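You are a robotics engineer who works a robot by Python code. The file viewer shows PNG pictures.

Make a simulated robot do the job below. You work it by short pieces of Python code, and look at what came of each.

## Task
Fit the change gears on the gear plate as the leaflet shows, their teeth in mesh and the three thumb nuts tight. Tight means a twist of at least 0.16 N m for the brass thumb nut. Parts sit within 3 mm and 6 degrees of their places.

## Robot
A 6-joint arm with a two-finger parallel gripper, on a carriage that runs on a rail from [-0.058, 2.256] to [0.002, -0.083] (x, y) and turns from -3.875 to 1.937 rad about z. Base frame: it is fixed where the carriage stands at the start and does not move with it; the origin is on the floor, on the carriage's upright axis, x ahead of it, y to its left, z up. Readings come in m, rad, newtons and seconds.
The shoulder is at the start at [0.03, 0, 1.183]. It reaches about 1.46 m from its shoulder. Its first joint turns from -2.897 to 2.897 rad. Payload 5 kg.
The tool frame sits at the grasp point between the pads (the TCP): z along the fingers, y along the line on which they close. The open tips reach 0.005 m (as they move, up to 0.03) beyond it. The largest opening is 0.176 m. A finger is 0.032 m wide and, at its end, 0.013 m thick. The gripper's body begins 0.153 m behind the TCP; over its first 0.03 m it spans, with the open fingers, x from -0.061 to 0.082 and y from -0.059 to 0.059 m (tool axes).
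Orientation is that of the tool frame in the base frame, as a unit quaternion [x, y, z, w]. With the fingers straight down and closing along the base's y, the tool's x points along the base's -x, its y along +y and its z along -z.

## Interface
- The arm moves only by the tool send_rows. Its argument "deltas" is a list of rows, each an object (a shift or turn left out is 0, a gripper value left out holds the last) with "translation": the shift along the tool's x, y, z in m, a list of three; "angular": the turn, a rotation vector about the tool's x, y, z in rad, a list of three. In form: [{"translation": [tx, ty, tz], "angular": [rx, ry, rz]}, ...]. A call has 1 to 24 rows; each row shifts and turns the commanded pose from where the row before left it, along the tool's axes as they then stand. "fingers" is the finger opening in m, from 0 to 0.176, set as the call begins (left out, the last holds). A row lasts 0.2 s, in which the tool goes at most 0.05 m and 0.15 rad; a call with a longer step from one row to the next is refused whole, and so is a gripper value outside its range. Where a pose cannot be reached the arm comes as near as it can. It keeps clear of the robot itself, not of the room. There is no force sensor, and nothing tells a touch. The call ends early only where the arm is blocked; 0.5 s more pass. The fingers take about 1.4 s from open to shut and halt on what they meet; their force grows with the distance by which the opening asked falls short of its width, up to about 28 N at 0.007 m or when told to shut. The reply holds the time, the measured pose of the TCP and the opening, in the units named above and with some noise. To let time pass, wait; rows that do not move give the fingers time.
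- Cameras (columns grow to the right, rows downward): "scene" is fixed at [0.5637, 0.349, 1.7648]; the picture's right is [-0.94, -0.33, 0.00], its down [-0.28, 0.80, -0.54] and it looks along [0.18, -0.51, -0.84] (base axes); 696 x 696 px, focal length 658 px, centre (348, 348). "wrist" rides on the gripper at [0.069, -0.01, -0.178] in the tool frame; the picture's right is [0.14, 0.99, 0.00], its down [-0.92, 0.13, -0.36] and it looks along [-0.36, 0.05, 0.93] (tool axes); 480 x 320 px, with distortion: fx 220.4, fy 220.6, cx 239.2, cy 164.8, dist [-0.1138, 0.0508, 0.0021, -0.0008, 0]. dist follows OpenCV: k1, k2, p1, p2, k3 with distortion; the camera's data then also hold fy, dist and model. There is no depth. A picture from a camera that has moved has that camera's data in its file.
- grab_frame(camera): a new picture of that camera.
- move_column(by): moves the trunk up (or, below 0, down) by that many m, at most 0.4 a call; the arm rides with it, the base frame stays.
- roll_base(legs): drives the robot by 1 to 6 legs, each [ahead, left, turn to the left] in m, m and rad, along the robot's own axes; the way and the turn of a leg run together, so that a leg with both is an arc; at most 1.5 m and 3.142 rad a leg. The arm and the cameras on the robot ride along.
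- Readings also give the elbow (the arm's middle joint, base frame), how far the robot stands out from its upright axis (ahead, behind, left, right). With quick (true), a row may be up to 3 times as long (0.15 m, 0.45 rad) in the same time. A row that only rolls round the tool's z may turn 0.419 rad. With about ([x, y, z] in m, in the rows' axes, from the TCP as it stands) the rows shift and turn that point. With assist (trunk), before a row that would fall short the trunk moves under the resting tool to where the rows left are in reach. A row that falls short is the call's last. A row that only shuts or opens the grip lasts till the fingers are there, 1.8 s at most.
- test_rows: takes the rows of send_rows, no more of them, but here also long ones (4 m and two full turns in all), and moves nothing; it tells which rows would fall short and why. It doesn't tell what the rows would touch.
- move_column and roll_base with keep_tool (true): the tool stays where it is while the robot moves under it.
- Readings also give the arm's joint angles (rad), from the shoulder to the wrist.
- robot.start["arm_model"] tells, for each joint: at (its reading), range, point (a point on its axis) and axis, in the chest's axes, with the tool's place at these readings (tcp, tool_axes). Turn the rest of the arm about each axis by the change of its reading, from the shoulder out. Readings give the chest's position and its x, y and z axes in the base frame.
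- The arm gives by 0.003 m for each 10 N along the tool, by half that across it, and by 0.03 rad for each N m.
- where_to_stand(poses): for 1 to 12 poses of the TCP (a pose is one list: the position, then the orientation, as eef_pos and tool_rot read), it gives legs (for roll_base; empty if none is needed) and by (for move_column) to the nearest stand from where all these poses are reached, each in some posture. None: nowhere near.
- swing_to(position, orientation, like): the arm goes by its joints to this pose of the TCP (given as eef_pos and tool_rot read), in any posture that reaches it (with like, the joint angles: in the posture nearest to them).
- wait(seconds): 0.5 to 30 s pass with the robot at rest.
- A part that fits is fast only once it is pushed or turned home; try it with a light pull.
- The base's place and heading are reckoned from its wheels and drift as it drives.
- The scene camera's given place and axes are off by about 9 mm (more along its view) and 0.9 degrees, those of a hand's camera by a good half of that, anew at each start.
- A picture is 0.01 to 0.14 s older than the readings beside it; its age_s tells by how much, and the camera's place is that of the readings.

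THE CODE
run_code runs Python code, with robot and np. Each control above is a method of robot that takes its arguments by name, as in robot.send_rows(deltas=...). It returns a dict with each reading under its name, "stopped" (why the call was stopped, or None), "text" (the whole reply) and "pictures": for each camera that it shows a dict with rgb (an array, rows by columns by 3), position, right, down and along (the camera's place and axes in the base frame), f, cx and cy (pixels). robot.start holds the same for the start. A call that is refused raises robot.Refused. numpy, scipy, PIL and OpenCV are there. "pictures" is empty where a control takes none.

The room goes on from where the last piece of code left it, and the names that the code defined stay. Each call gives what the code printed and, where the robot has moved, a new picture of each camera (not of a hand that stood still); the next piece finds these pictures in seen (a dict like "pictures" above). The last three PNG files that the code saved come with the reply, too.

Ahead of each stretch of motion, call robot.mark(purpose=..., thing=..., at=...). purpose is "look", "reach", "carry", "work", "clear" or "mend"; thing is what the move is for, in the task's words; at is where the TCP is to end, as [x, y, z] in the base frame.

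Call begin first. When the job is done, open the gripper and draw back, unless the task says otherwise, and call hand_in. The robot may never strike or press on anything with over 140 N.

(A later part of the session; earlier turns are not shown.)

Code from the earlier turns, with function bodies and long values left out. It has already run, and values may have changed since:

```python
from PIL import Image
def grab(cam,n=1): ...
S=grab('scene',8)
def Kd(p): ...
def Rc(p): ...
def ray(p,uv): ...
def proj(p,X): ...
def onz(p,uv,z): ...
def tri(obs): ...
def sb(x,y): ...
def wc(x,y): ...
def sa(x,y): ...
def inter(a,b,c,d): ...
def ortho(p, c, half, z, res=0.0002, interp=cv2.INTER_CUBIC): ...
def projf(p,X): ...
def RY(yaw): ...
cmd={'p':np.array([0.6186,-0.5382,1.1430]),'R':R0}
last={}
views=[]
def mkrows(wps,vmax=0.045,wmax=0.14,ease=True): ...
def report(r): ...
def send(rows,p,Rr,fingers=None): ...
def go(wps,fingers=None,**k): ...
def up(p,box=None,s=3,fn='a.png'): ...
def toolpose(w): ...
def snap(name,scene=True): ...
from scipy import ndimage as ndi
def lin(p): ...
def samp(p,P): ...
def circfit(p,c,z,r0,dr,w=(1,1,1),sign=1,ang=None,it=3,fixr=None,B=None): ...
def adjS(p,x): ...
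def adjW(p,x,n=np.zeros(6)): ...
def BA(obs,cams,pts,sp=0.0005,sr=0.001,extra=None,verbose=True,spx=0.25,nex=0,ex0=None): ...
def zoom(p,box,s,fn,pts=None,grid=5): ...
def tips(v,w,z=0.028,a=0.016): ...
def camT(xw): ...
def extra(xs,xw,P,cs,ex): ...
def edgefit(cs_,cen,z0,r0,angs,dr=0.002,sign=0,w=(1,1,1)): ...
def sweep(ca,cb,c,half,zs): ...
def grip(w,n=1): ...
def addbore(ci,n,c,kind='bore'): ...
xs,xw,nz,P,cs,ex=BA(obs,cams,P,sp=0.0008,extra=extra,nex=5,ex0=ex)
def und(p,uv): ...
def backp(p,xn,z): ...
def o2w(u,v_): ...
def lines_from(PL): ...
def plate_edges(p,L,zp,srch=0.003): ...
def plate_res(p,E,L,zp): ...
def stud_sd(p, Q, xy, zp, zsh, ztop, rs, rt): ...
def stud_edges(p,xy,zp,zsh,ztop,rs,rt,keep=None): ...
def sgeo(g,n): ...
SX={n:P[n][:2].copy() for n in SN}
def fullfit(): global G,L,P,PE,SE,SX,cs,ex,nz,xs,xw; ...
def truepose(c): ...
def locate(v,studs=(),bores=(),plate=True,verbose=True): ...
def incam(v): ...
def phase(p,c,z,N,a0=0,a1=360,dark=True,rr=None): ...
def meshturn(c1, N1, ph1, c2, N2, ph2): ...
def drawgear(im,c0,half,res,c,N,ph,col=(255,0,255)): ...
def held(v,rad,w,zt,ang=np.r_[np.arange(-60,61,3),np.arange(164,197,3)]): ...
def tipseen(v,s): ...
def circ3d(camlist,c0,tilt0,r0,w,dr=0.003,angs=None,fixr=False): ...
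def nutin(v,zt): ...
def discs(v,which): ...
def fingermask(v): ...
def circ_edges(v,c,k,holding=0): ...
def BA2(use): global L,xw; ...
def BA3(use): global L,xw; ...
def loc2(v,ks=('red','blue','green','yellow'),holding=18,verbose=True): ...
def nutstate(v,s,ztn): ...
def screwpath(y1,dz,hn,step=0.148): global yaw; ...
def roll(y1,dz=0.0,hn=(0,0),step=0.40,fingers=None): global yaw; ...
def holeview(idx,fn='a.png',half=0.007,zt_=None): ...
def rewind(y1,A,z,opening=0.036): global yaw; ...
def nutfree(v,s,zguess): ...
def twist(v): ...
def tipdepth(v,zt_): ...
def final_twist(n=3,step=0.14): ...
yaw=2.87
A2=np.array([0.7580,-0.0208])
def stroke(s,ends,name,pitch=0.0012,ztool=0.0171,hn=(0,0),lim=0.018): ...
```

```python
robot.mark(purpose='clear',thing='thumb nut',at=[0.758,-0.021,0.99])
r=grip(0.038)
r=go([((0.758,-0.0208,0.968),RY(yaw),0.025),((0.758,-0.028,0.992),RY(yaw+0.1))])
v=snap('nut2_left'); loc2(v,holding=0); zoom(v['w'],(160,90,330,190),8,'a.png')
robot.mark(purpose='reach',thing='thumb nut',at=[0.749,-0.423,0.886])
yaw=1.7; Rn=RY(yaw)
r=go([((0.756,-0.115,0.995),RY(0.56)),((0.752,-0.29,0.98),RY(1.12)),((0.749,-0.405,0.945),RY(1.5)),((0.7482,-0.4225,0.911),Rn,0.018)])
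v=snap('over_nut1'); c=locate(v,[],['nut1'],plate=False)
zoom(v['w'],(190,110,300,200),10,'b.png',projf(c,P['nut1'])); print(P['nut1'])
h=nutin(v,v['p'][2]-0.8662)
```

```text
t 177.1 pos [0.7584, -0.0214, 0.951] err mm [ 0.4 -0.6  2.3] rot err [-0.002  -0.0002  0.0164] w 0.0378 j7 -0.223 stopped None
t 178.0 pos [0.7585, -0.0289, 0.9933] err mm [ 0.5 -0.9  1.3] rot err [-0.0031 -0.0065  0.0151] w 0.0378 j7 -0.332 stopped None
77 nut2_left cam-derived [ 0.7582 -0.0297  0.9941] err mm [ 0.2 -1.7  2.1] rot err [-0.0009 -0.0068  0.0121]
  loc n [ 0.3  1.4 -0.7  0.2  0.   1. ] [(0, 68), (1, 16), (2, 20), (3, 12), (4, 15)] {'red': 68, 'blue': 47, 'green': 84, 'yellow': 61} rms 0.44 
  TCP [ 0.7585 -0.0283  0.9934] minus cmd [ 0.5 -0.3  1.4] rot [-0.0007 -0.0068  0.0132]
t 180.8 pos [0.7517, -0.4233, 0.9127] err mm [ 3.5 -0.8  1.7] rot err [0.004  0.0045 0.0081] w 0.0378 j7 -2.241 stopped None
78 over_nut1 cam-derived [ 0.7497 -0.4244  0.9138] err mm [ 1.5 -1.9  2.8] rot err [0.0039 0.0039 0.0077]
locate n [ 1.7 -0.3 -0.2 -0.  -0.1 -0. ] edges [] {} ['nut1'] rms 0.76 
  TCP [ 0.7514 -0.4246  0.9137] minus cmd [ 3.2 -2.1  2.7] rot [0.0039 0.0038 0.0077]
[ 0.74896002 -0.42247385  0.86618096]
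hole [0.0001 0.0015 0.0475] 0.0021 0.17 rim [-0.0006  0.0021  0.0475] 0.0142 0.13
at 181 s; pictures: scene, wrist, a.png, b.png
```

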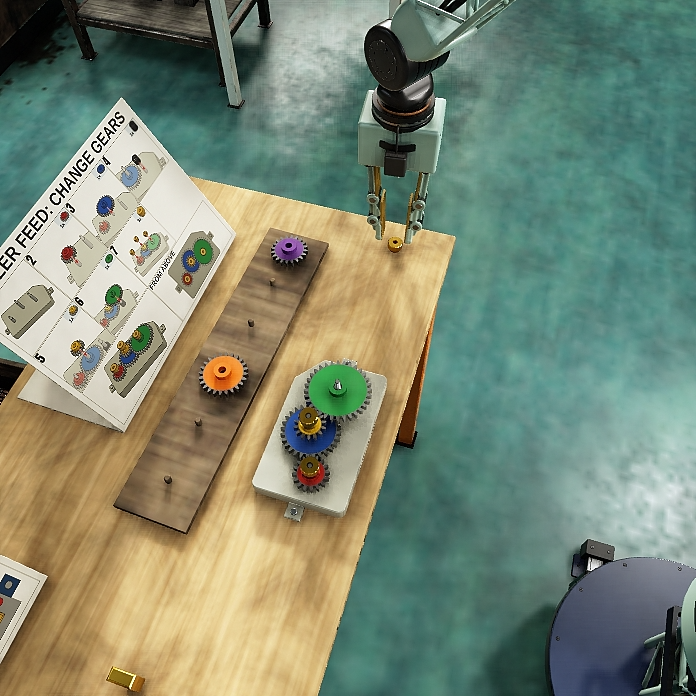

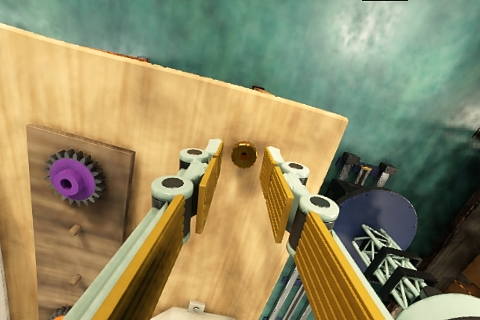

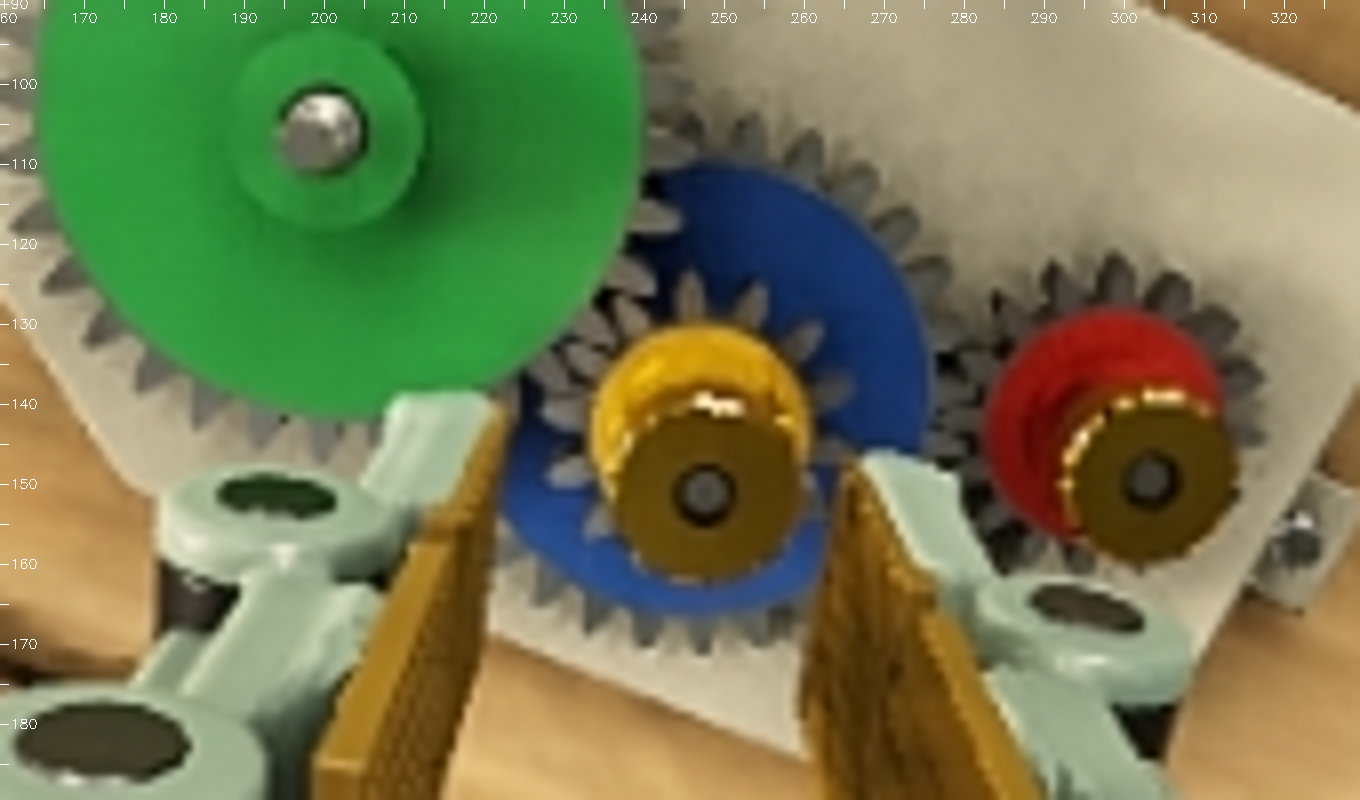

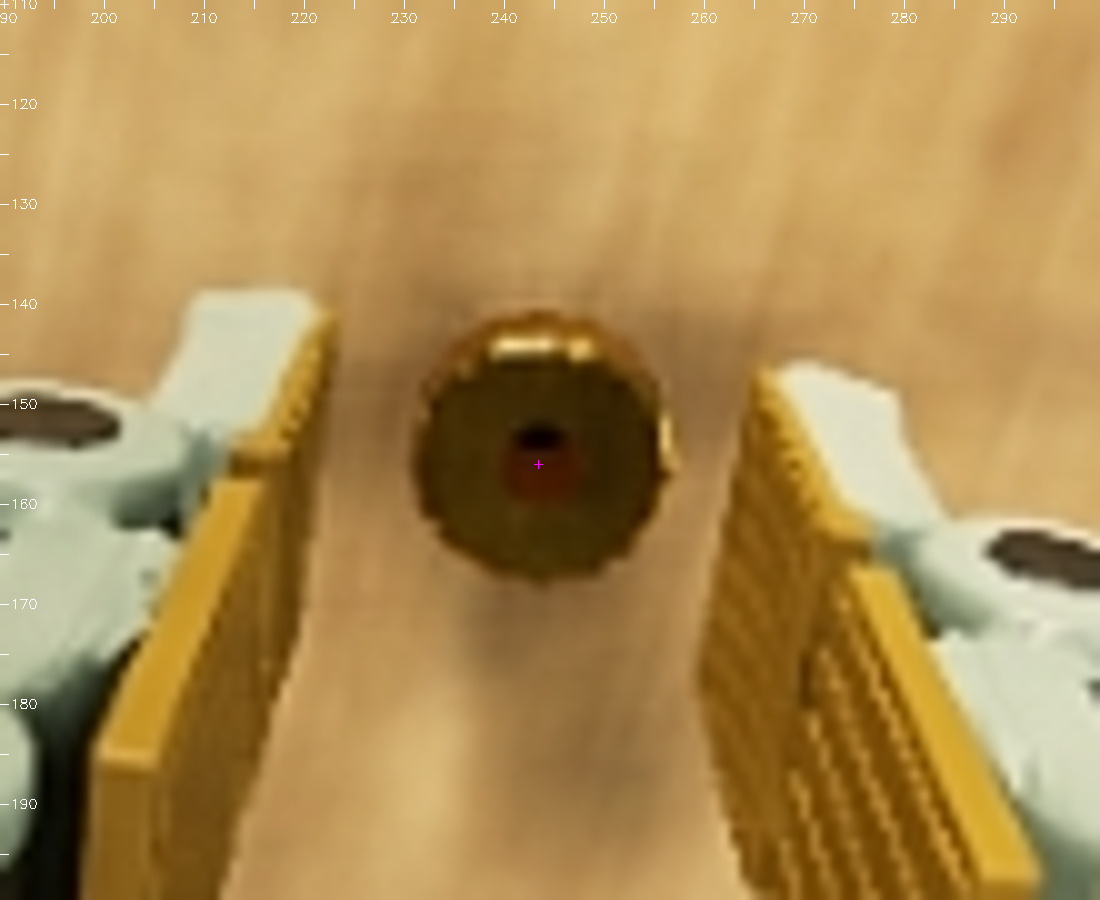

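```python
def knuck(v):
    # centroids of the dark pins of both fingers -> gap in px
    out=[]
    g=v['w']['rgb'].astype(float)
    for (u0,v0,a,b) in [(202,153,11,5),(287,165,12,6),(184,185,14,8),(308,201,14,9)]:
        sub=g[v0-b:v0+b+1,u0-a:u0+a+1,1]; lo,hi=np.percentile(sub,8),np.percentile(sub,85)
        m=np.clip(((lo+hi)/2+0.2*(hi-lo)-sub)/(0.4*(hi-lo)),0,1); lab,n=ndi.label(m>0.05); m=m*(lab==lab[b,a])
        out.append(ndi.center_of_mass(m)[1]+u0-a)
    return np.round([out[1]-out[0],out[3]-out[2]],2)
def rimprofile(v,zt_):
    q=incam(v); h=circfit(q,(0,0),zt_,0.0043,0.0016,w=(1,0,-1),sign=1)[0]
    th=np.radians(np.arange(110,250,1.)); rs=np.arange(0.0105,0.0155,0.00005)
    Q=np.stack([h[0]+np.outer(np.cos(th),rs),h[1]+np.outer(np.sin(th),rs),np.full((len(th),len(rs)),zt_)],-1)
    return samp(q,Q)
for i in [51,52,53,54,55,56,57,58,59,67,69,70,71,72,73,74,75,76]: print(i,views[i]['name'],views[i]['width'],knuck(views[i]))
ims=[zoom(views[i]['w'],(222,142,262,182),8,None,grid=0) for i in (71,73,74,75,76)]
im2=[np.clip(rimprofile(views[i],0.0195).transpose(1,0,2)*1.4,0,255).astype(np.uint8) for i in (71,73,74,75,76)]
Image.fromarray(np.clip(np.hstack(ims)*1.4,0,255).astype(np.uint8)).save('a.png')
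Image.fromarray(np.vstack(im2)).resize((1120,1000),Image.BICUBIC).save('b.png')
```

```text
51 nut1_stroke2 0.0255 [ 85.03 123.19]
52 nut1_stroke3 0.0257 [ 85.34 123.14]
53 nut1_stroke4 0.0255 [ 83.83 123.16]
54 nut1_stroke4 0.0255 [ 86.   123.14]
55 nut1_stroke5 0.0257 [ 83.95 123.26]
56 nut1_stroke5 0.0264 [ 84.57 124.01]
57 twist 0.0254 [ 83.94 123.19]
58 twist 0.0258 [ 84.21 123.89]
59 twist 0.0265 [ 84.85 124.55]
67 nut2_s1 0.0253 [ 83.81 123.21]
69 nut2_s2 0.0258 [ 83.8  123.19]
70 nut2_s3 0.0255 [ 83.79 123.26]
71 nut2_s4 0.0256 [ 83.93 123.22]
72 nut2_s4 0.0256 [ 83.79 123.19]
73 nut2_s5 0.0259 [ 84.78 123.82]
74 twist 0.0264 [ 86.77 124.45]
75 twist 0.0264 [ 86.68 124.23]
76 twist 0.0257 [ 86.14 123.59]
at 181 s; pictures: a.png, b.png
```

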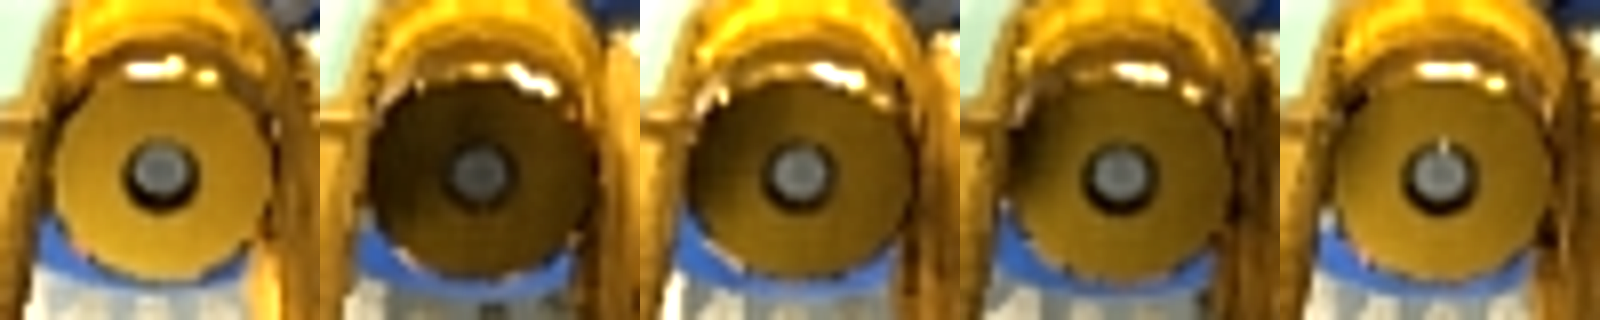

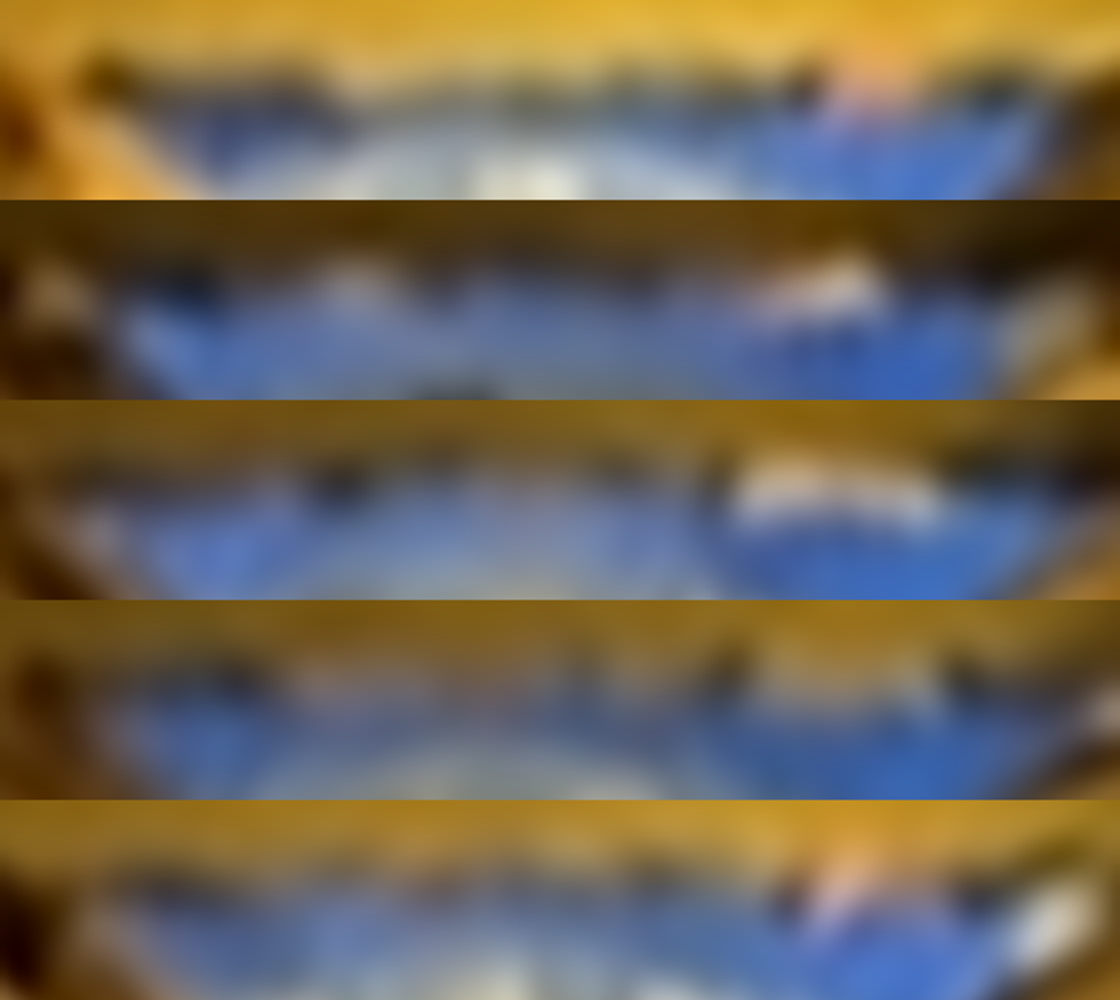

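```python
r=go([((0.7465,-0.4212,0.897),Rn,0.02),((0.7465,-0.4212,0.8838),Rn,0.008)])
v=snap('at_nut1'); c=locate(v,[],['purple'],plate=False)
ztn=v['p'][2]-0.8662; h=nutin(v,ztn)
zoom(v['w'],(210,130,280,195),12,'a.png',projf(incam(v),[0,0,ztn]))
```

```text
t 181.8 pos [0.7503, -0.4223, 0.885] err mm [ 3.8 -1.1  1.2] rot err [-0.0002  0.0028  0.0137] w 0.0378 j7 -2.243 stopped None
79 at_nut1 cam-derived [ 0.75   -0.4221  0.8867] err mm [ 3.5 -0.9  2.9] rot err [0.0044 0.002  0.0132]
locate n [-0.3 -0.6 -1.4 -0.1  0.2 -0.1] edges [] {} ['purple'] rms 0.7 
  TCP [ 0.7496 -0.4227  0.8853] minus cmd [ 3.1 -1.5  1.5] rot [0.0043 0.0022 0.0131]
hole [0.0004 0.0014 0.0191] 0.0043 0.13 rim [0.0007 0.001  0.0191] 0.013 0.13
at 182 s; pictures: scene, wrist, a.png
```

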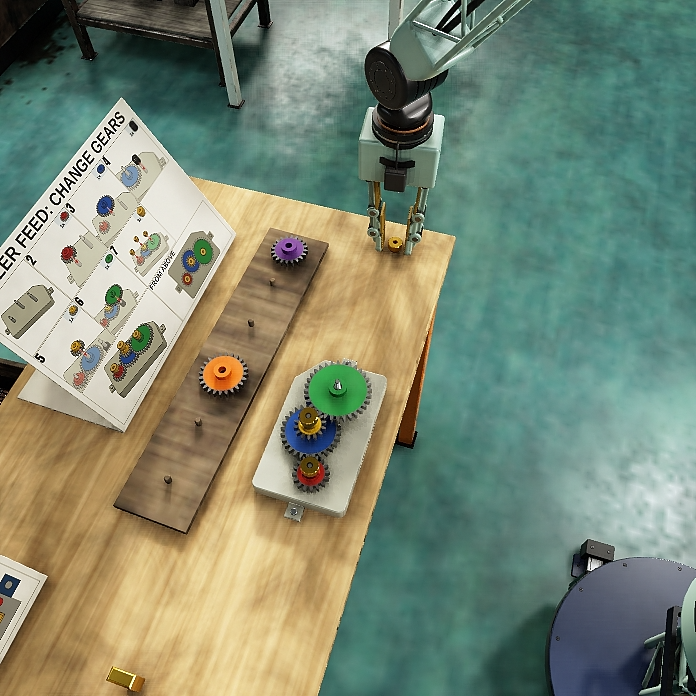

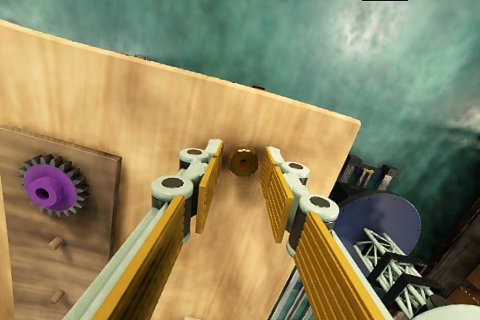

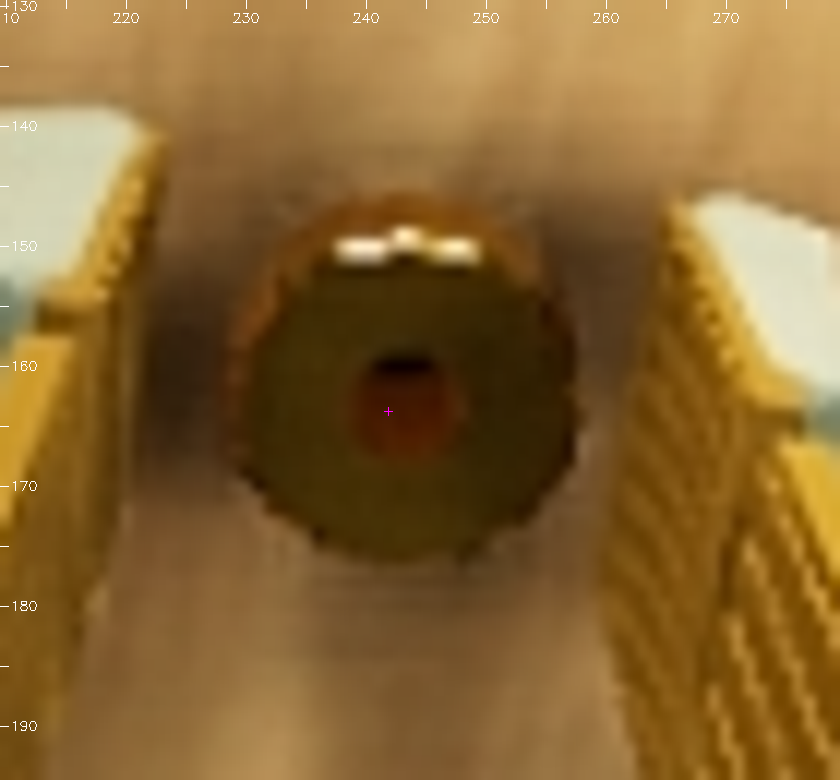

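```python
r=grip(0.0)
vg=snap('nut1_grip'); h=nutin(vg,ztn)
robot.mark(purpose='carry',thing='thumb nut',at=[0.7386,-0.088,0.955])
p0=cmd['p'].copy(); yaw=2.77
r=go([(p0+[0,0.002,0.03],RY(1.8),0.03),((0.745,-0.37,0.962),RY(2.05)),((0.741,-0.2,0.992),RY(2.5)),((0.738,-0.108,0.992),RY(2.72)),((0.7370,-0.0874,0.980),RY(yaw),0.02),((0.7370,-0.0874,0.969),RY(yaw),0.008)])
v=snap('nut_over_s3'); c=loc2(v); d=nutstate(v,'s3',ztn)
zoom(v['w'],(130,80,330,210),7,'b.png',projf(incam(v),[0,0,ztn]))
```

```text
t 182.5 pos [0.7503, -0.4223, 0.8852] err mm [ 3.8 -1.1  1.4] rot err [-0.0002  0.0028  0.0137] w 0.0255 j7 -2.243 stopped None
80 nut1_grip cam-derived [ 0.75   -0.4222  0.8869] err mm [ 3.5 -1.   3.1] rot err [0.004  0.0016 0.0133]
hole [-0.0004  0.0003  0.0191] 0.0036 0.09 rim [ 0.0005 -0.0004  0.0191] 0.0121 0.12
t 186.0 pos [0.7367, -0.0867, 0.9726] err mm [-0.3  0.7  3.6] rot err [0.0023 0.0016 0.0097] w 0.0255 j7 -2.911 stopped None
81 nut_over_s3 cam-derived [ 0.7362 -0.0888  0.9723] err mm [-0.8 -1.4  3.3] rot err [0.0061 0.0034 0.0087]
  loc n [ 1.9  0.7 -1.2 -0.6 -0.3 -0.2] [(0, 24), (1, 22), (2, 53), (3, 12), (4, 13)] {'red': 68, 'blue': 42, 'green': 58, 'yellow': 50} rms 0.41 
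  TCP [ 0.738  -0.0882  0.9711] minus cmd [ 1.  -0.8  2.1] rot [0.0055 0.0031 0.0085]
hole [ 0.0005 -0.0002  0.0191] 0.0043 0.05 rim [ 0.0014 -0.      0.0191] 0.0128 0.08
  nut bottom minus tip (mm) [-0.15  0.04  4.78]
at 186 s; pictures: scene, wrist, b.png
```

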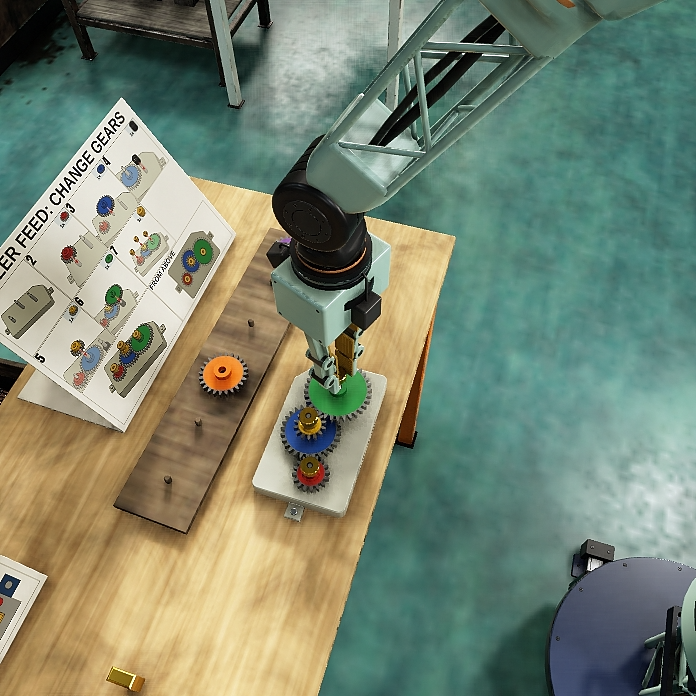

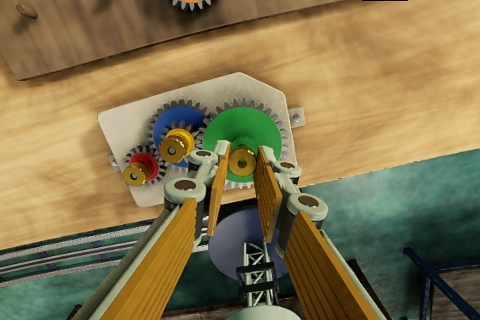

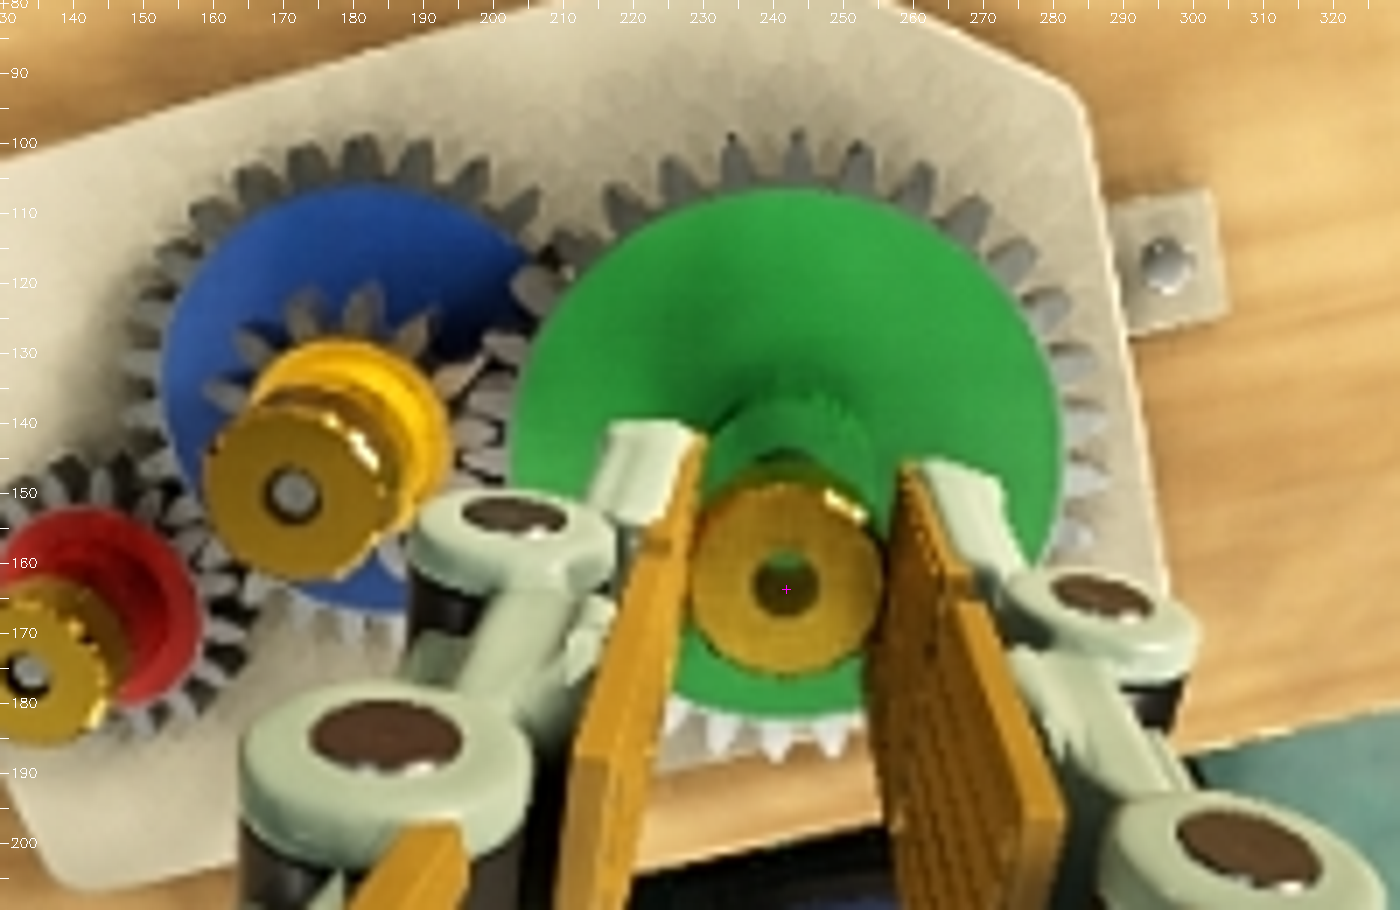

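```python
r=go([((0.7370,-0.0874,0.9615),RY(yaw),0.002)])
v=snap('nut3_entry'); c=loc2(v); d=nutstate(v,'s3',ztn)
if d[2]<-0.002 and np.linalg.norm(d[:2])<0.0009:
    r=go([((0.7370,-0.0874,0.9519),RY(yaw),0.0033)])
    v=snap('nut3_in'); c=loc2(v); d=nutstate(v,'s3',ztn); tipdepth(v,ztn)
zoom(v['w'],(210,120,280,195),12,'b.png',projf(incam(v),[0,0,ztn]))
```

```text
t 187.1 pos [0.7386, -0.0883, 0.9622] err mm [ 1.6 -0.9  0.7] rot err [0.0007 0.0039 0.0097] w 0.0255 j7 -2.909 stopped None
82 nut3_entry cam-derived [ 0.7347 -0.0889  0.9624] err mm [-2.3 -1.5  0.9] rot err [0.0041 0.005  0.0084]
  loc n [ 3.7  0.6  0.4 -0.  -0.   0.3] [(0, 23), (1, 22), (2, 53), (3, 12), (4, 13)] {'red': 68, 'blue': 42, 'green': 57, 'yellow': 48} rms 0.43 
  TCP [ 0.7384 -0.0883  0.9628] minus cmd [ 1.4 -0.9  1.3] rot [0.0041 0.005  0.0087]
hole [ 0.0005 -0.0002  0.0191] 0.0043 0.04 rim [0.0014 0.     0.0191] 0.0128 0.08
  nut bottom minus tip (mm) [ 0.11 -0.12 -3.48]
t 187.8 pos [0.7373, -0.0879, 0.956] err mm [ 0.3 -0.5  4.1] rot err [0.0023 0.0016 0.0078] w 0.0255 j7 -2.906 stopped None
83 nut3_in cam-derived [ 0.7377 -0.0891  0.9561] err mm [ 0.7 -1.7  4.2] rot err [0.0027 0.004  0.0104]
  loc n [ 0.5  1.1 -0.4 -0.2 -0.2 -0.5] [(0, 23), (1, 22), (2, 53), (3, 12), (4, 13)] {'red': 72, 'blue': 42, 'green': 56, 'yellow': 50} rms 0.52 
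  TCP [ 0.7382 -0.088   0.9557] minus cmd [ 1.2 -0.6  3.8] rot [0.0025 0.0038 0.0099]
hole [ 0.0007 -0.0002  0.0191] 0.0043 0.09 rim [0.0013 0.     0.0191] 0.0128 0.07
  nut bottom minus tip (mm) [  0.25   0.02 -10.62]
  hole [ 0.0008 -0.0001  0.0191] 0.0041 tip [ 0.0032 -0.0006  0.0191] depth ~ 6.2
at 188 s; pictures: scene, wrist, b.png
```

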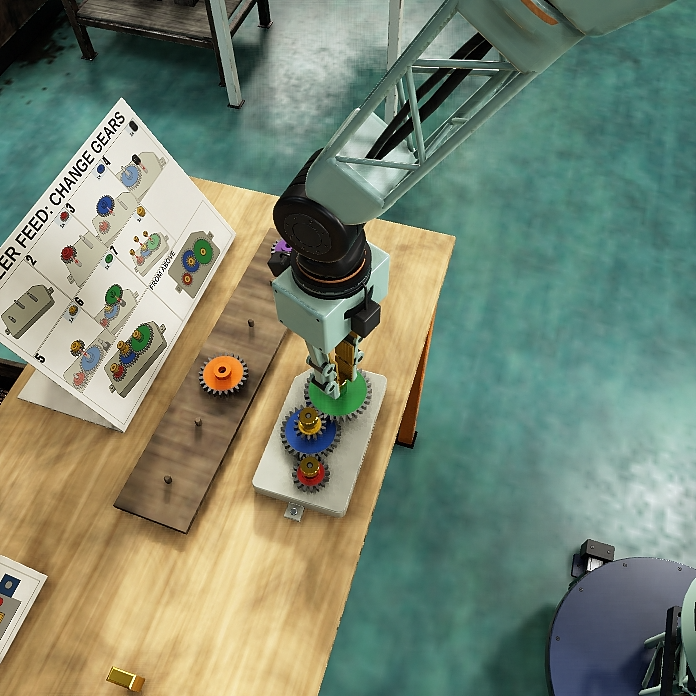

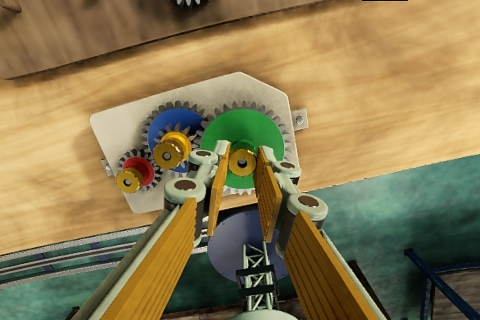

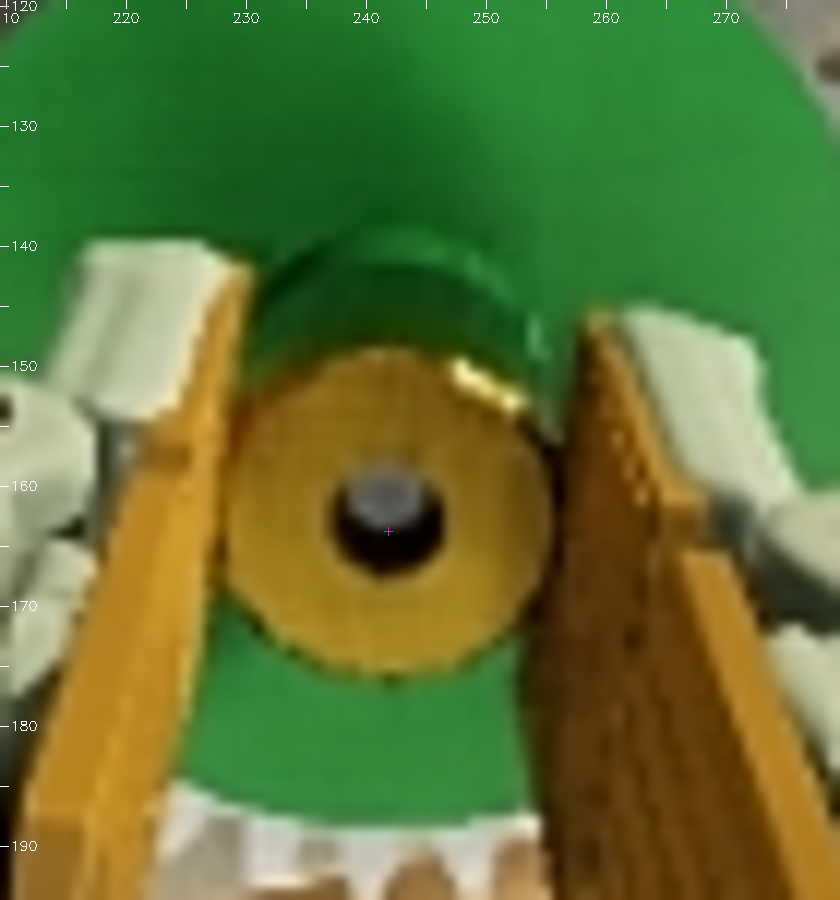

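```python
robot.mark(purpose='work',thing='thumb nut',at=[0.7386,-0.088,0.950])
hn=(0.0006,-0.0002)
A3=(cmd['p']+cmd['R'].apply([hn[0],hn[1],0]))[:2]; print(A3)
r=roll(-3.03,-0.0006,hn)
v=snap('nut3_s1'); loc2(v); twist(v); tipdepth(v,ztn); print(knuck(v))
A3=np.array([0.7376,-0.0873])
r=rewind(2.77,A3,cmd['p'][2]+0.0006)
v=snap('nut3_open1'); loc2(v); nutfree(v,'s3',0.935); tipdepth(v,0.019)
r=grip(0.0); print(stroke('s3',[-3.03],'nut3_s2',ztool=0.019,lim=0.025)); print(knuck(views[-1]))
```

```text
[ 0.73763167 -0.08743151]
t 192.2 pos [0.7378, -0.0891, 0.9546] err mm [ 0.7 -1.4  3.3] rot err [0.0019 0.0021 0.0085] w 0.0255 j7 2.894 stopped None
84 nut3_s1 cam-derived [ 0.7357 -0.0897  0.9543] err mm [-1.4 -2.   3. ] rot err [0.0027 0.004  0.0073]
  loc n [ 2.5  1.4 -0.2  0.1  0.1  2.6] [(0, 40), (1, 26), (2, 53), (3, 12), (4, 3)] {'red': 67, 'blue': 60, 'green': 54, 'yellow': 63} rms 0.44 
  TCP [ 0.7382 -0.0883  0.9541] minus cmd [ 1.2 -0.6  2.8] rot [0.0028 0.0041 0.0099]
  twist lag 0.0073 0.0085 width 0.0255
  hole [ 0.0005 -0.0001  0.0191] 0.0041 tip [ 0.0029 -0.0007  0.0191] depth ~ 6.3
[ 83.85 123.11]
t 193.0 pos [0.7377, -0.0888, 0.9537] err mm [ 0.6 -1.1  2.4] rot err [0.0019 0.0021 0.0165] w 0.0361 j7 2.885 stopped None
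t 197.4 pos [0.7372, -0.0882, 0.9524] err mm [-0.4 -0.9  0.5] rot err [-0.     -0.      0.0199] w 0.0361 j7 -2.915 stopped None
85 nut3_open1 cam-derived [ 0.7357 -0.0891  0.9537] err mm [-1.9 -1.8  1.8] rot err [-0.0011  0.0046  0.0194]
  loc n [ 3.3  0.8 -0.   0.7 -0.4  1.4] [(0, 18), (1, 20), (2, 53), (3, 12), (4, 10)] {'red': 72, 'blue': 39, 'green': 58, 'yellow': 42} rms 0.49 
  TCP [ 0.739  -0.0882  0.9537] minus cmd [ 1.4 -0.9  1.8] rot [-0.0004  0.0042  0.0209]
  hole on axis: top z 0.9348 side [0.02 0.09] 0.0043 0.08 axis in tool [-0.0004 -0.0001  0.0189]
  hole [-0.0004 -0.0002  0.019 ] 0.0041 tip [ 0.0016 -0.0005  0.019 ] depth ~ 5.1
t 198.2 pos [0.7371, -0.0881, 0.9526] err mm [-0.5 -0.8  0.7] rot err [0.0023 0.0016 0.0156] w 0.0257 j7 -2.913 stopped None
t 202.7 pos [0.7389, -0.0893, 0.952] err mm [ 1.3 -2.   1.2] rot err [ 0.0022 -0.0039  0.0145] w 0.0257 j7 2.889 stopped None
86 nut3_s2 cam-derived [ 0.7369 -0.0909  0.9524] err mm [-0.7 -3.6  1.6] rot err [ 0.0003 -0.001   0.0142]
  twist lag 0.0142 0.0145 width 0.0257
  hole [ 0.     -0.0001  0.019 ] 0.0041 tip [ 0.0015 -0.0004  0.019 ] depth ~ 4.0
  TCP [ 0.7388 -0.0881  0.9524] [ 1.2 -0.8  1.6]
False
[ 83.85 123.14]
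at 203 s; pictures: scene, wrist
```

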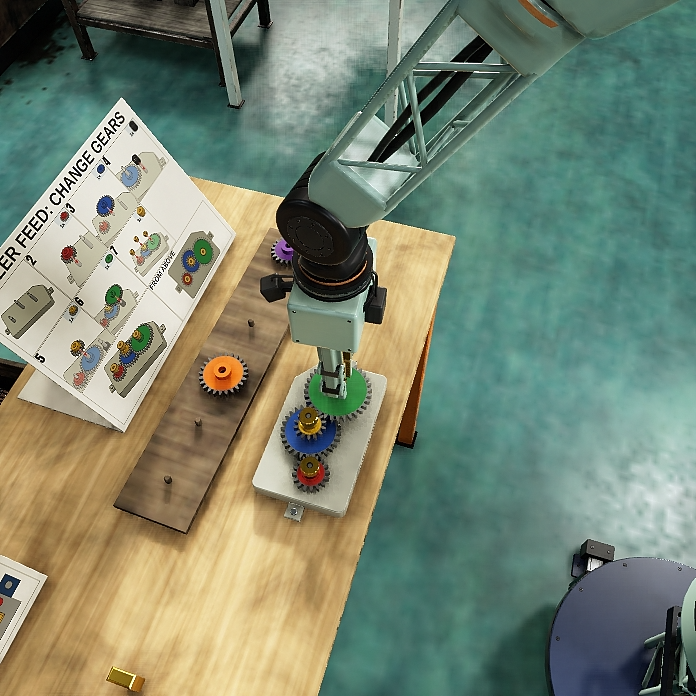

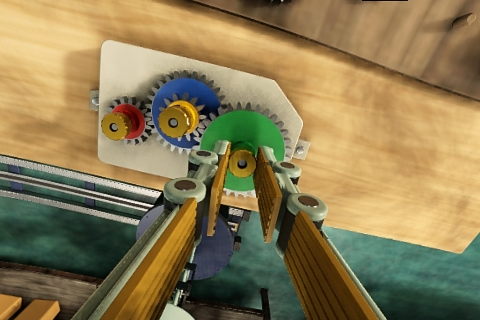

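```python
for k in (3,4):
    r=rewind(2.77,A3,cmd['p'][2]); r=grip(0.0); st=stroke('s3',[-3.03],'nut3_s%d'%k,ztool=0.019,lim=0.03); kn=knuck(views[-1]); print(st,kn)
    if st or kn[1]>123.6: break
zoom(views[-1]['w'],(210,120,280,195),12,'b.png')
```

```text
t 203.7 pos [0.739, -0.0893, 0.9521] err mm [ 1.4 -2.   1.3] rot err [0.     0.     0.0145] w 0.0362 j7 2.89 stopped None
t 207.9 pos [0.7389, -0.0893, 0.9519] err mm [ 1.3 -2.   1.1] rot err [0.0004 0.002  0.0199] w 0.0362 j7 -2.913 stopped None
t 208.7 pos [0.7392, -0.0893, 0.9516] err mm [ 1.6 -2.   0.8] rot err [0.0004 0.002  0.0199] w 0.0261 j7 -2.913 stopped None
t 213.1 pos [0.7389, -0.0883, 0.9494] err mm [ 1.3 -1.  -0.3] rot err [-0.0002  0.004   0.0105] w 0.0254 j7 2.894 stopped None
87 nut3_s3 cam-derived [ 0.7366 -0.0898  0.9514] err mm [-1.  -2.5  1.8] rot err [0.0015 0.004  0.0106]
  twist lag 0.0106 0.0105 width 0.0254
  hole [-0.0005 -0.      0.019 ] 0.0041 tip [ 0.0007 -0.0003  0.019 ] depth ~ 3.2
  TCP [ 0.7389 -0.0882  0.9508] [ 1.3 -0.9  1.1]
False [ 83.84 123.11]
t 213.6 pos [0.7379, -0.0882, 0.9508] err mm [ 0.3 -0.9  1.1] rot err [-0.0042  0.0038  0.0205] w 0.0359 j7 2.889 stopped None
t 217.8 pos [0.7393, -0.0888, 0.9498] err mm [ 1.7 -1.5  0.1] rot err [-0.0043 -0.0012  0.0239] w 0.0359 j7 -2.911 stopped None
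t 218.6 pos [0.7396, -0.0884, 0.9495] err mm [ 2.  -1.1 -0.2] rot err [-0.0027 -0.0036  0.0239] w 0.026 j7 -2.913 stopped None
t 223.0 pos [0.739, -0.0878, 0.9493] err mm [ 1.4 -0.5  0.7] rot err [ 0.0004 -0.008   0.0185] w 0.0255 j7 2.878 stopped None
88 nut3_s4 cam-derived [ 0.7371 -0.0893  0.9492] err mm [-0.5 -2.   0.7] rot err [ 0.0031 -0.0075  0.0165]
  twist lag 0.0165 0.0185 width 0.0255
  hole [-0.0009 -0.0001  0.019 ] 0.0041 tip [ 0.0001 -0.0003  0.019 ] depth ~ 2.4
  TCP [ 0.739  -0.0882  0.9497] [ 1.4 -0.9  1.1]
False [ 83.89 123.2 ]
at 223 s; pictures: scene, wrist, b.png
```

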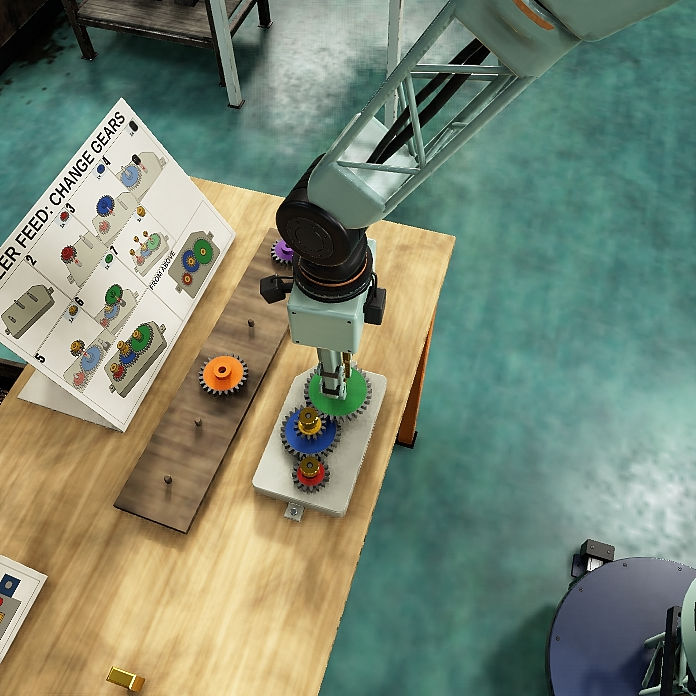

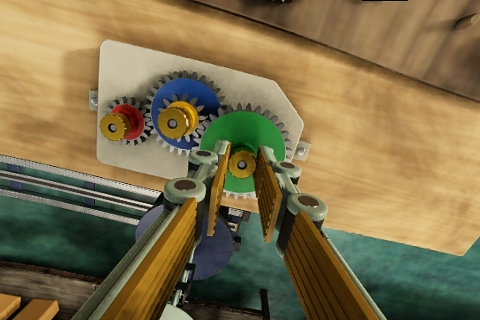

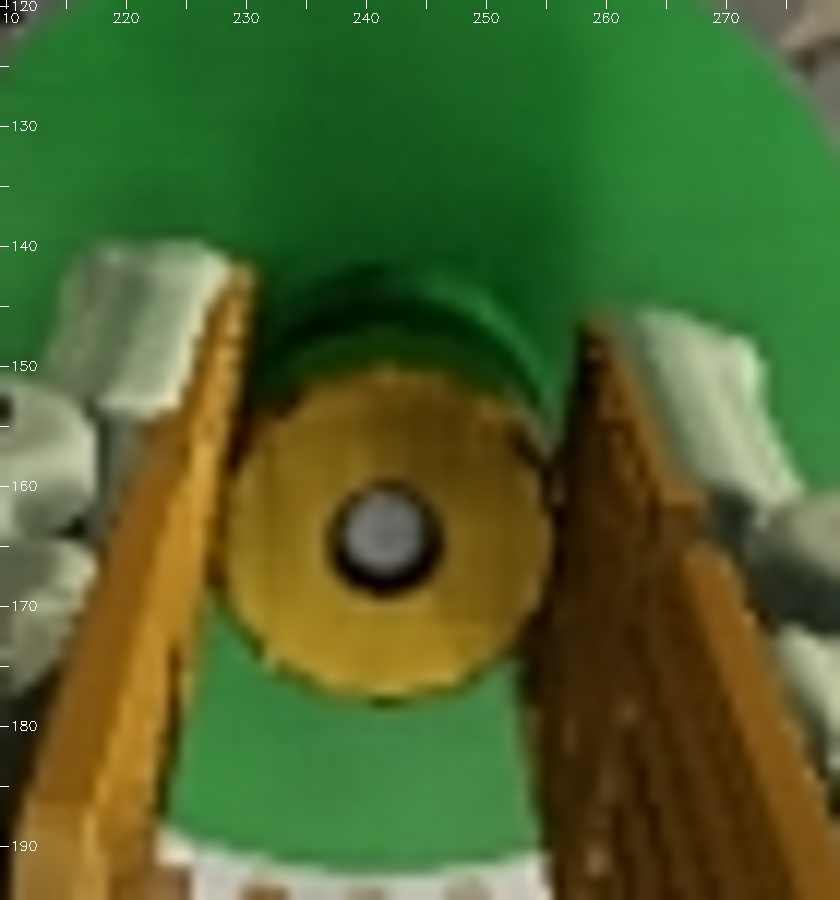

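```python
r=rewind(1.5,A3-[0.0003,0],cmd['p'][2]); r=grip(0.0)
print(stroke('s3',[-0.75],'nut3_s5',ztool=0.019,lim=0.03),knuck(views[-1]))
for i in range(3):
    roll(yaw-0.14); v=snap('twist',scene=False); twist(v); print(knuck(v))
```

```text
t 223.8 pos [0.7392, -0.0881, 0.9493] err mm [ 1.6 -0.8  0.7] rot err [ 0.0021 -0.0019  0.0165] w 0.0358 j7 2.885 stopped None
t 227.4 pos [0.7381, -0.0889, 0.9498] err mm [ 0.8 -1.6  1.2] rot err [-0.0013  0.0043  0.0284] w 0.0358 j7 -1.648 stopped None
t 228.1 pos [0.7381, -0.089, 0.9497] err mm [ 0.8 -1.7  1.1] rot err [0.0015 0.0014 0.0227] w 0.0266 j7 -1.646 stopped None
t 230.2 pos [0.739, -0.088, 0.9502] err mm [ 1.7 -0.7  2.1] rot err [-0.0041 -0.0049  0.0198] w 0.0254 j7 0.607 stopped None
89 nut3_s5 cam-derived [ 0.7393 -0.0904  0.9505] err mm [ 2.  -3.1  2.3] rot err [-0.0036 -0.0086  0.0207]
  twist lag 0.0207 0.0198 width 0.0254
  hole [ 0.0008 -0.0001  0.019 ] 0.0041 tip [ 0.0014 -0.0003  0.019 ] depth ~ 1.5
  TCP [ 0.739  -0.0883  0.9501] [ 1.7 -1.   1.9]
False [ 85.61 123.57]
t 230.8 pos [0.7389, -0.0881, 0.9502] err mm [ 1.6 -0.8  2.1] rot err [-0.0044 -0.0046  0.0298] w 0.0254 j7 0.74 stopped None
90 twist cam-derived [ 0.7391 -0.0894  0.9511] err mm [ 1.8 -2.1  3. ] rot err [-0.0026 -0.0037  0.0304]
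  twist lag 0.0304 0.0298 width 0.0254
[ 83.95 123.5 ]
t 231.5 pos [0.7388, -0.0882, 0.9501] err mm [ 1.5 -0.9  2. ] rot err [0.     0.     0.0267] w 0.0259 j7 0.88 stopped None
91 twist cam-derived [ 0.7396 -0.0903  0.95  ] err mm [ 2.3 -3.   1.8] rot err [-0.0023 -0.0035  0.0247]
  twist lag 0.0247 0.0267 width 0.0259
[ 84.08 123.67]
t 232.0 pos [0.7388, -0.0883, 0.9501] err mm [ 1.5 -1.   2. ] rot err [-0.0028 -0.0006  0.0267] w 0.0265 j7 1.021 stopped None
92 twist cam-derived [ 0.7401 -0.0902  0.9512] err mm [ 2.8 -2.9  3.1] rot err [-0.0029 -0.0018  0.0257]
  twist lag 0.0257 0.0267 width 0.0265
[ 84.22 124.37]
at 232 s; pictures: scene, wrist
```

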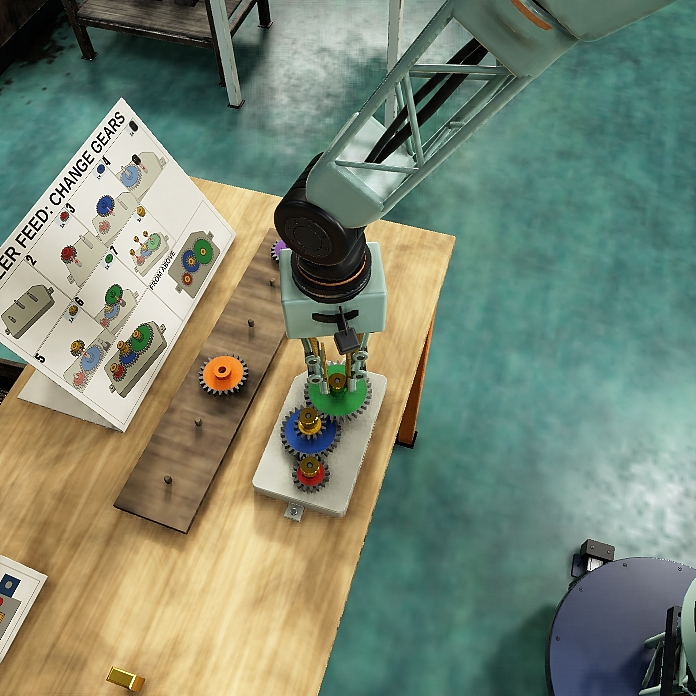

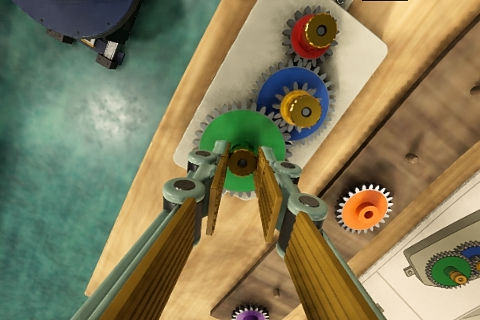

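```python
for i in range(2):
    roll(yaw-0.14); v=snap('twist',scene=False); twist(v); print(knuck(v))
```

```text
t 232.5 pos [0.7387, -0.0883, 0.95] err mm [ 1.4 -1.   1.9] rot err [-0.0028 -0.0004  0.0202] w 0.0265 j7 1.171 stopped None
93 twist cam-derived [ 0.7381 -0.0906  0.9493] err mm [ 0.8 -3.3  1.2] rot err [-0.0044 -0.0003  0.0188]
  twist lag 0.0188 0.0202 width 0.0265
[ 83.62 124.19]
t 233.0 pos [0.7386, -0.0885, 0.95] err mm [ 1.3 -1.2  1.9] rot err [-0.003   0.0027  0.0236] w 0.0256 j7 1.307 stopped None
94 twist cam-derived [ 0.7382 -0.0914  0.9495] err mm [ 0.9 -4.1  1.3] rot err [-0.0042  0.0008  0.0232]
  twist lag 0.0232 0.0236 width 0.0256
[ 82.09 123.78]
at 233 s; pictures: scene, wrist
```

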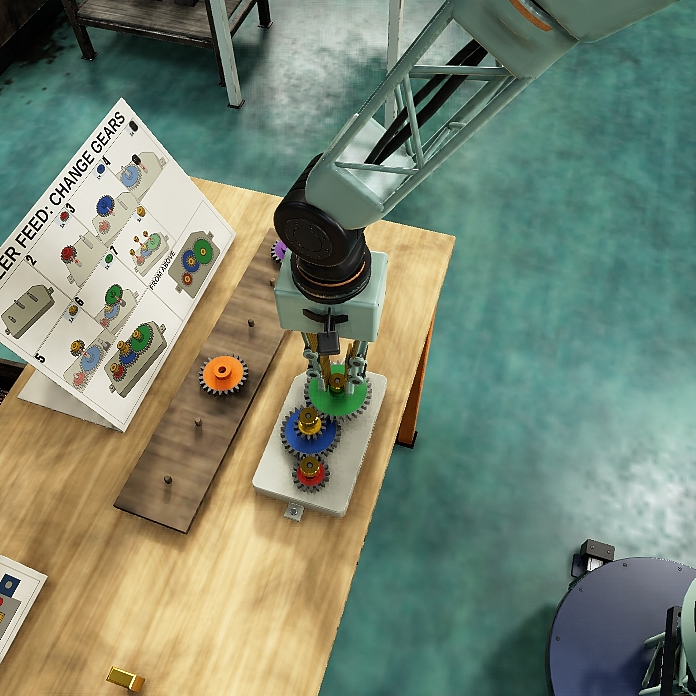

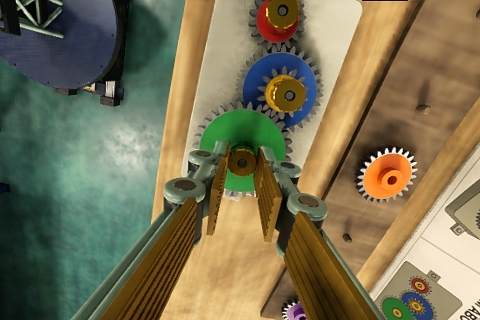

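```python
robot.mark(purpose='clear',thing='thumb nut',at=[0.72,-0.17,1.09])
r=grip(0.040)
p0=cmd['p'].copy()
r=go([(p0+[0,0,0.04],RY(yaw),0.022),((0.733,-0.11,1.045),RY(yaw+0.15)),((0.72,-0.17,1.09),RY(yaw+0.35))],fingers=0.07)
v=snap('final'); loc2(v,holding=0)
sv=adjS(v['s'],xs)
zoom(v['s'],(240,340,400,530),7,'a.png',grid=0)
Image.fromarray(np.hstack([ortho(v['c'],(0.745,-0.035),(0.085,0.135),0.895,0.0002)])).save('b.png')
df=np.abs(v['s']['rgb'].astype(int)-S['rgb']).max(-1).astype(np.uint8); Image.fromarray(df).save('c.png')
for s,zg in (('s1',0.9103),('s2',0.9303),('s3',0.9303)):
    try:
        o=[]
        for c_ in (v['c'],sv):
            cc,rr,e=circfit(c_,SX[s],zg,0.0043,0.002,w=(1,0,-1),sign=1); print(s,((cc[:2]-SX[s])*1000).round(1),round(rr,4),round(e,2))
    except Exception as e: print(e)
```

```text
t 233.5 pos [0.7386, -0.0884, 0.95] err mm [ 1.3 -1.1  1.9] rot err [-0.003   0.0027  0.0236] w 0.0401 j7 1.306 stopped None
t 235.2 pos [0.7223, -0.1711, 1.0922] err mm [ 2.3 -1.1  2.2] rot err [ 0.0079 -0.0025  0.0178] w 0.0701 j7 0.827 stopped None
95 final cam-derived [ 0.7228 -0.1722  1.0926] err mm [ 2.8 -2.2  2.6] rot err [ 0.0054 -0.0022  0.0199]
  loc n [-0.3  2.4  1.1  0.8  0.3  0.5] [(0, 55), (1, 15), (2, 53), (3, 12), (4, 15)] {'red': 68, 'blue': 66, 'green': 88, 'yellow': 62} rms 0.49 
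  TCP [ 0.7225 -0.1697  1.0937] minus cmd [2.5 0.3 3.7] rot [ 0.0062 -0.002   0.0203]
s1 [-0.1  0.2] 0.0041 0.08
s1 [-0.2  0.2] 0.0043 0.09
s2 [0.6 0.1] 0.004 0.29
s2 [0.7 0.5] 0.0043 0.09
s3 [0.3 0.3] 0.0038 0.1
s3 [0.2 0.2] 0.0042 0.08
at 235 s; pictures: scene, wrist, a.png, b.png, c.png
```

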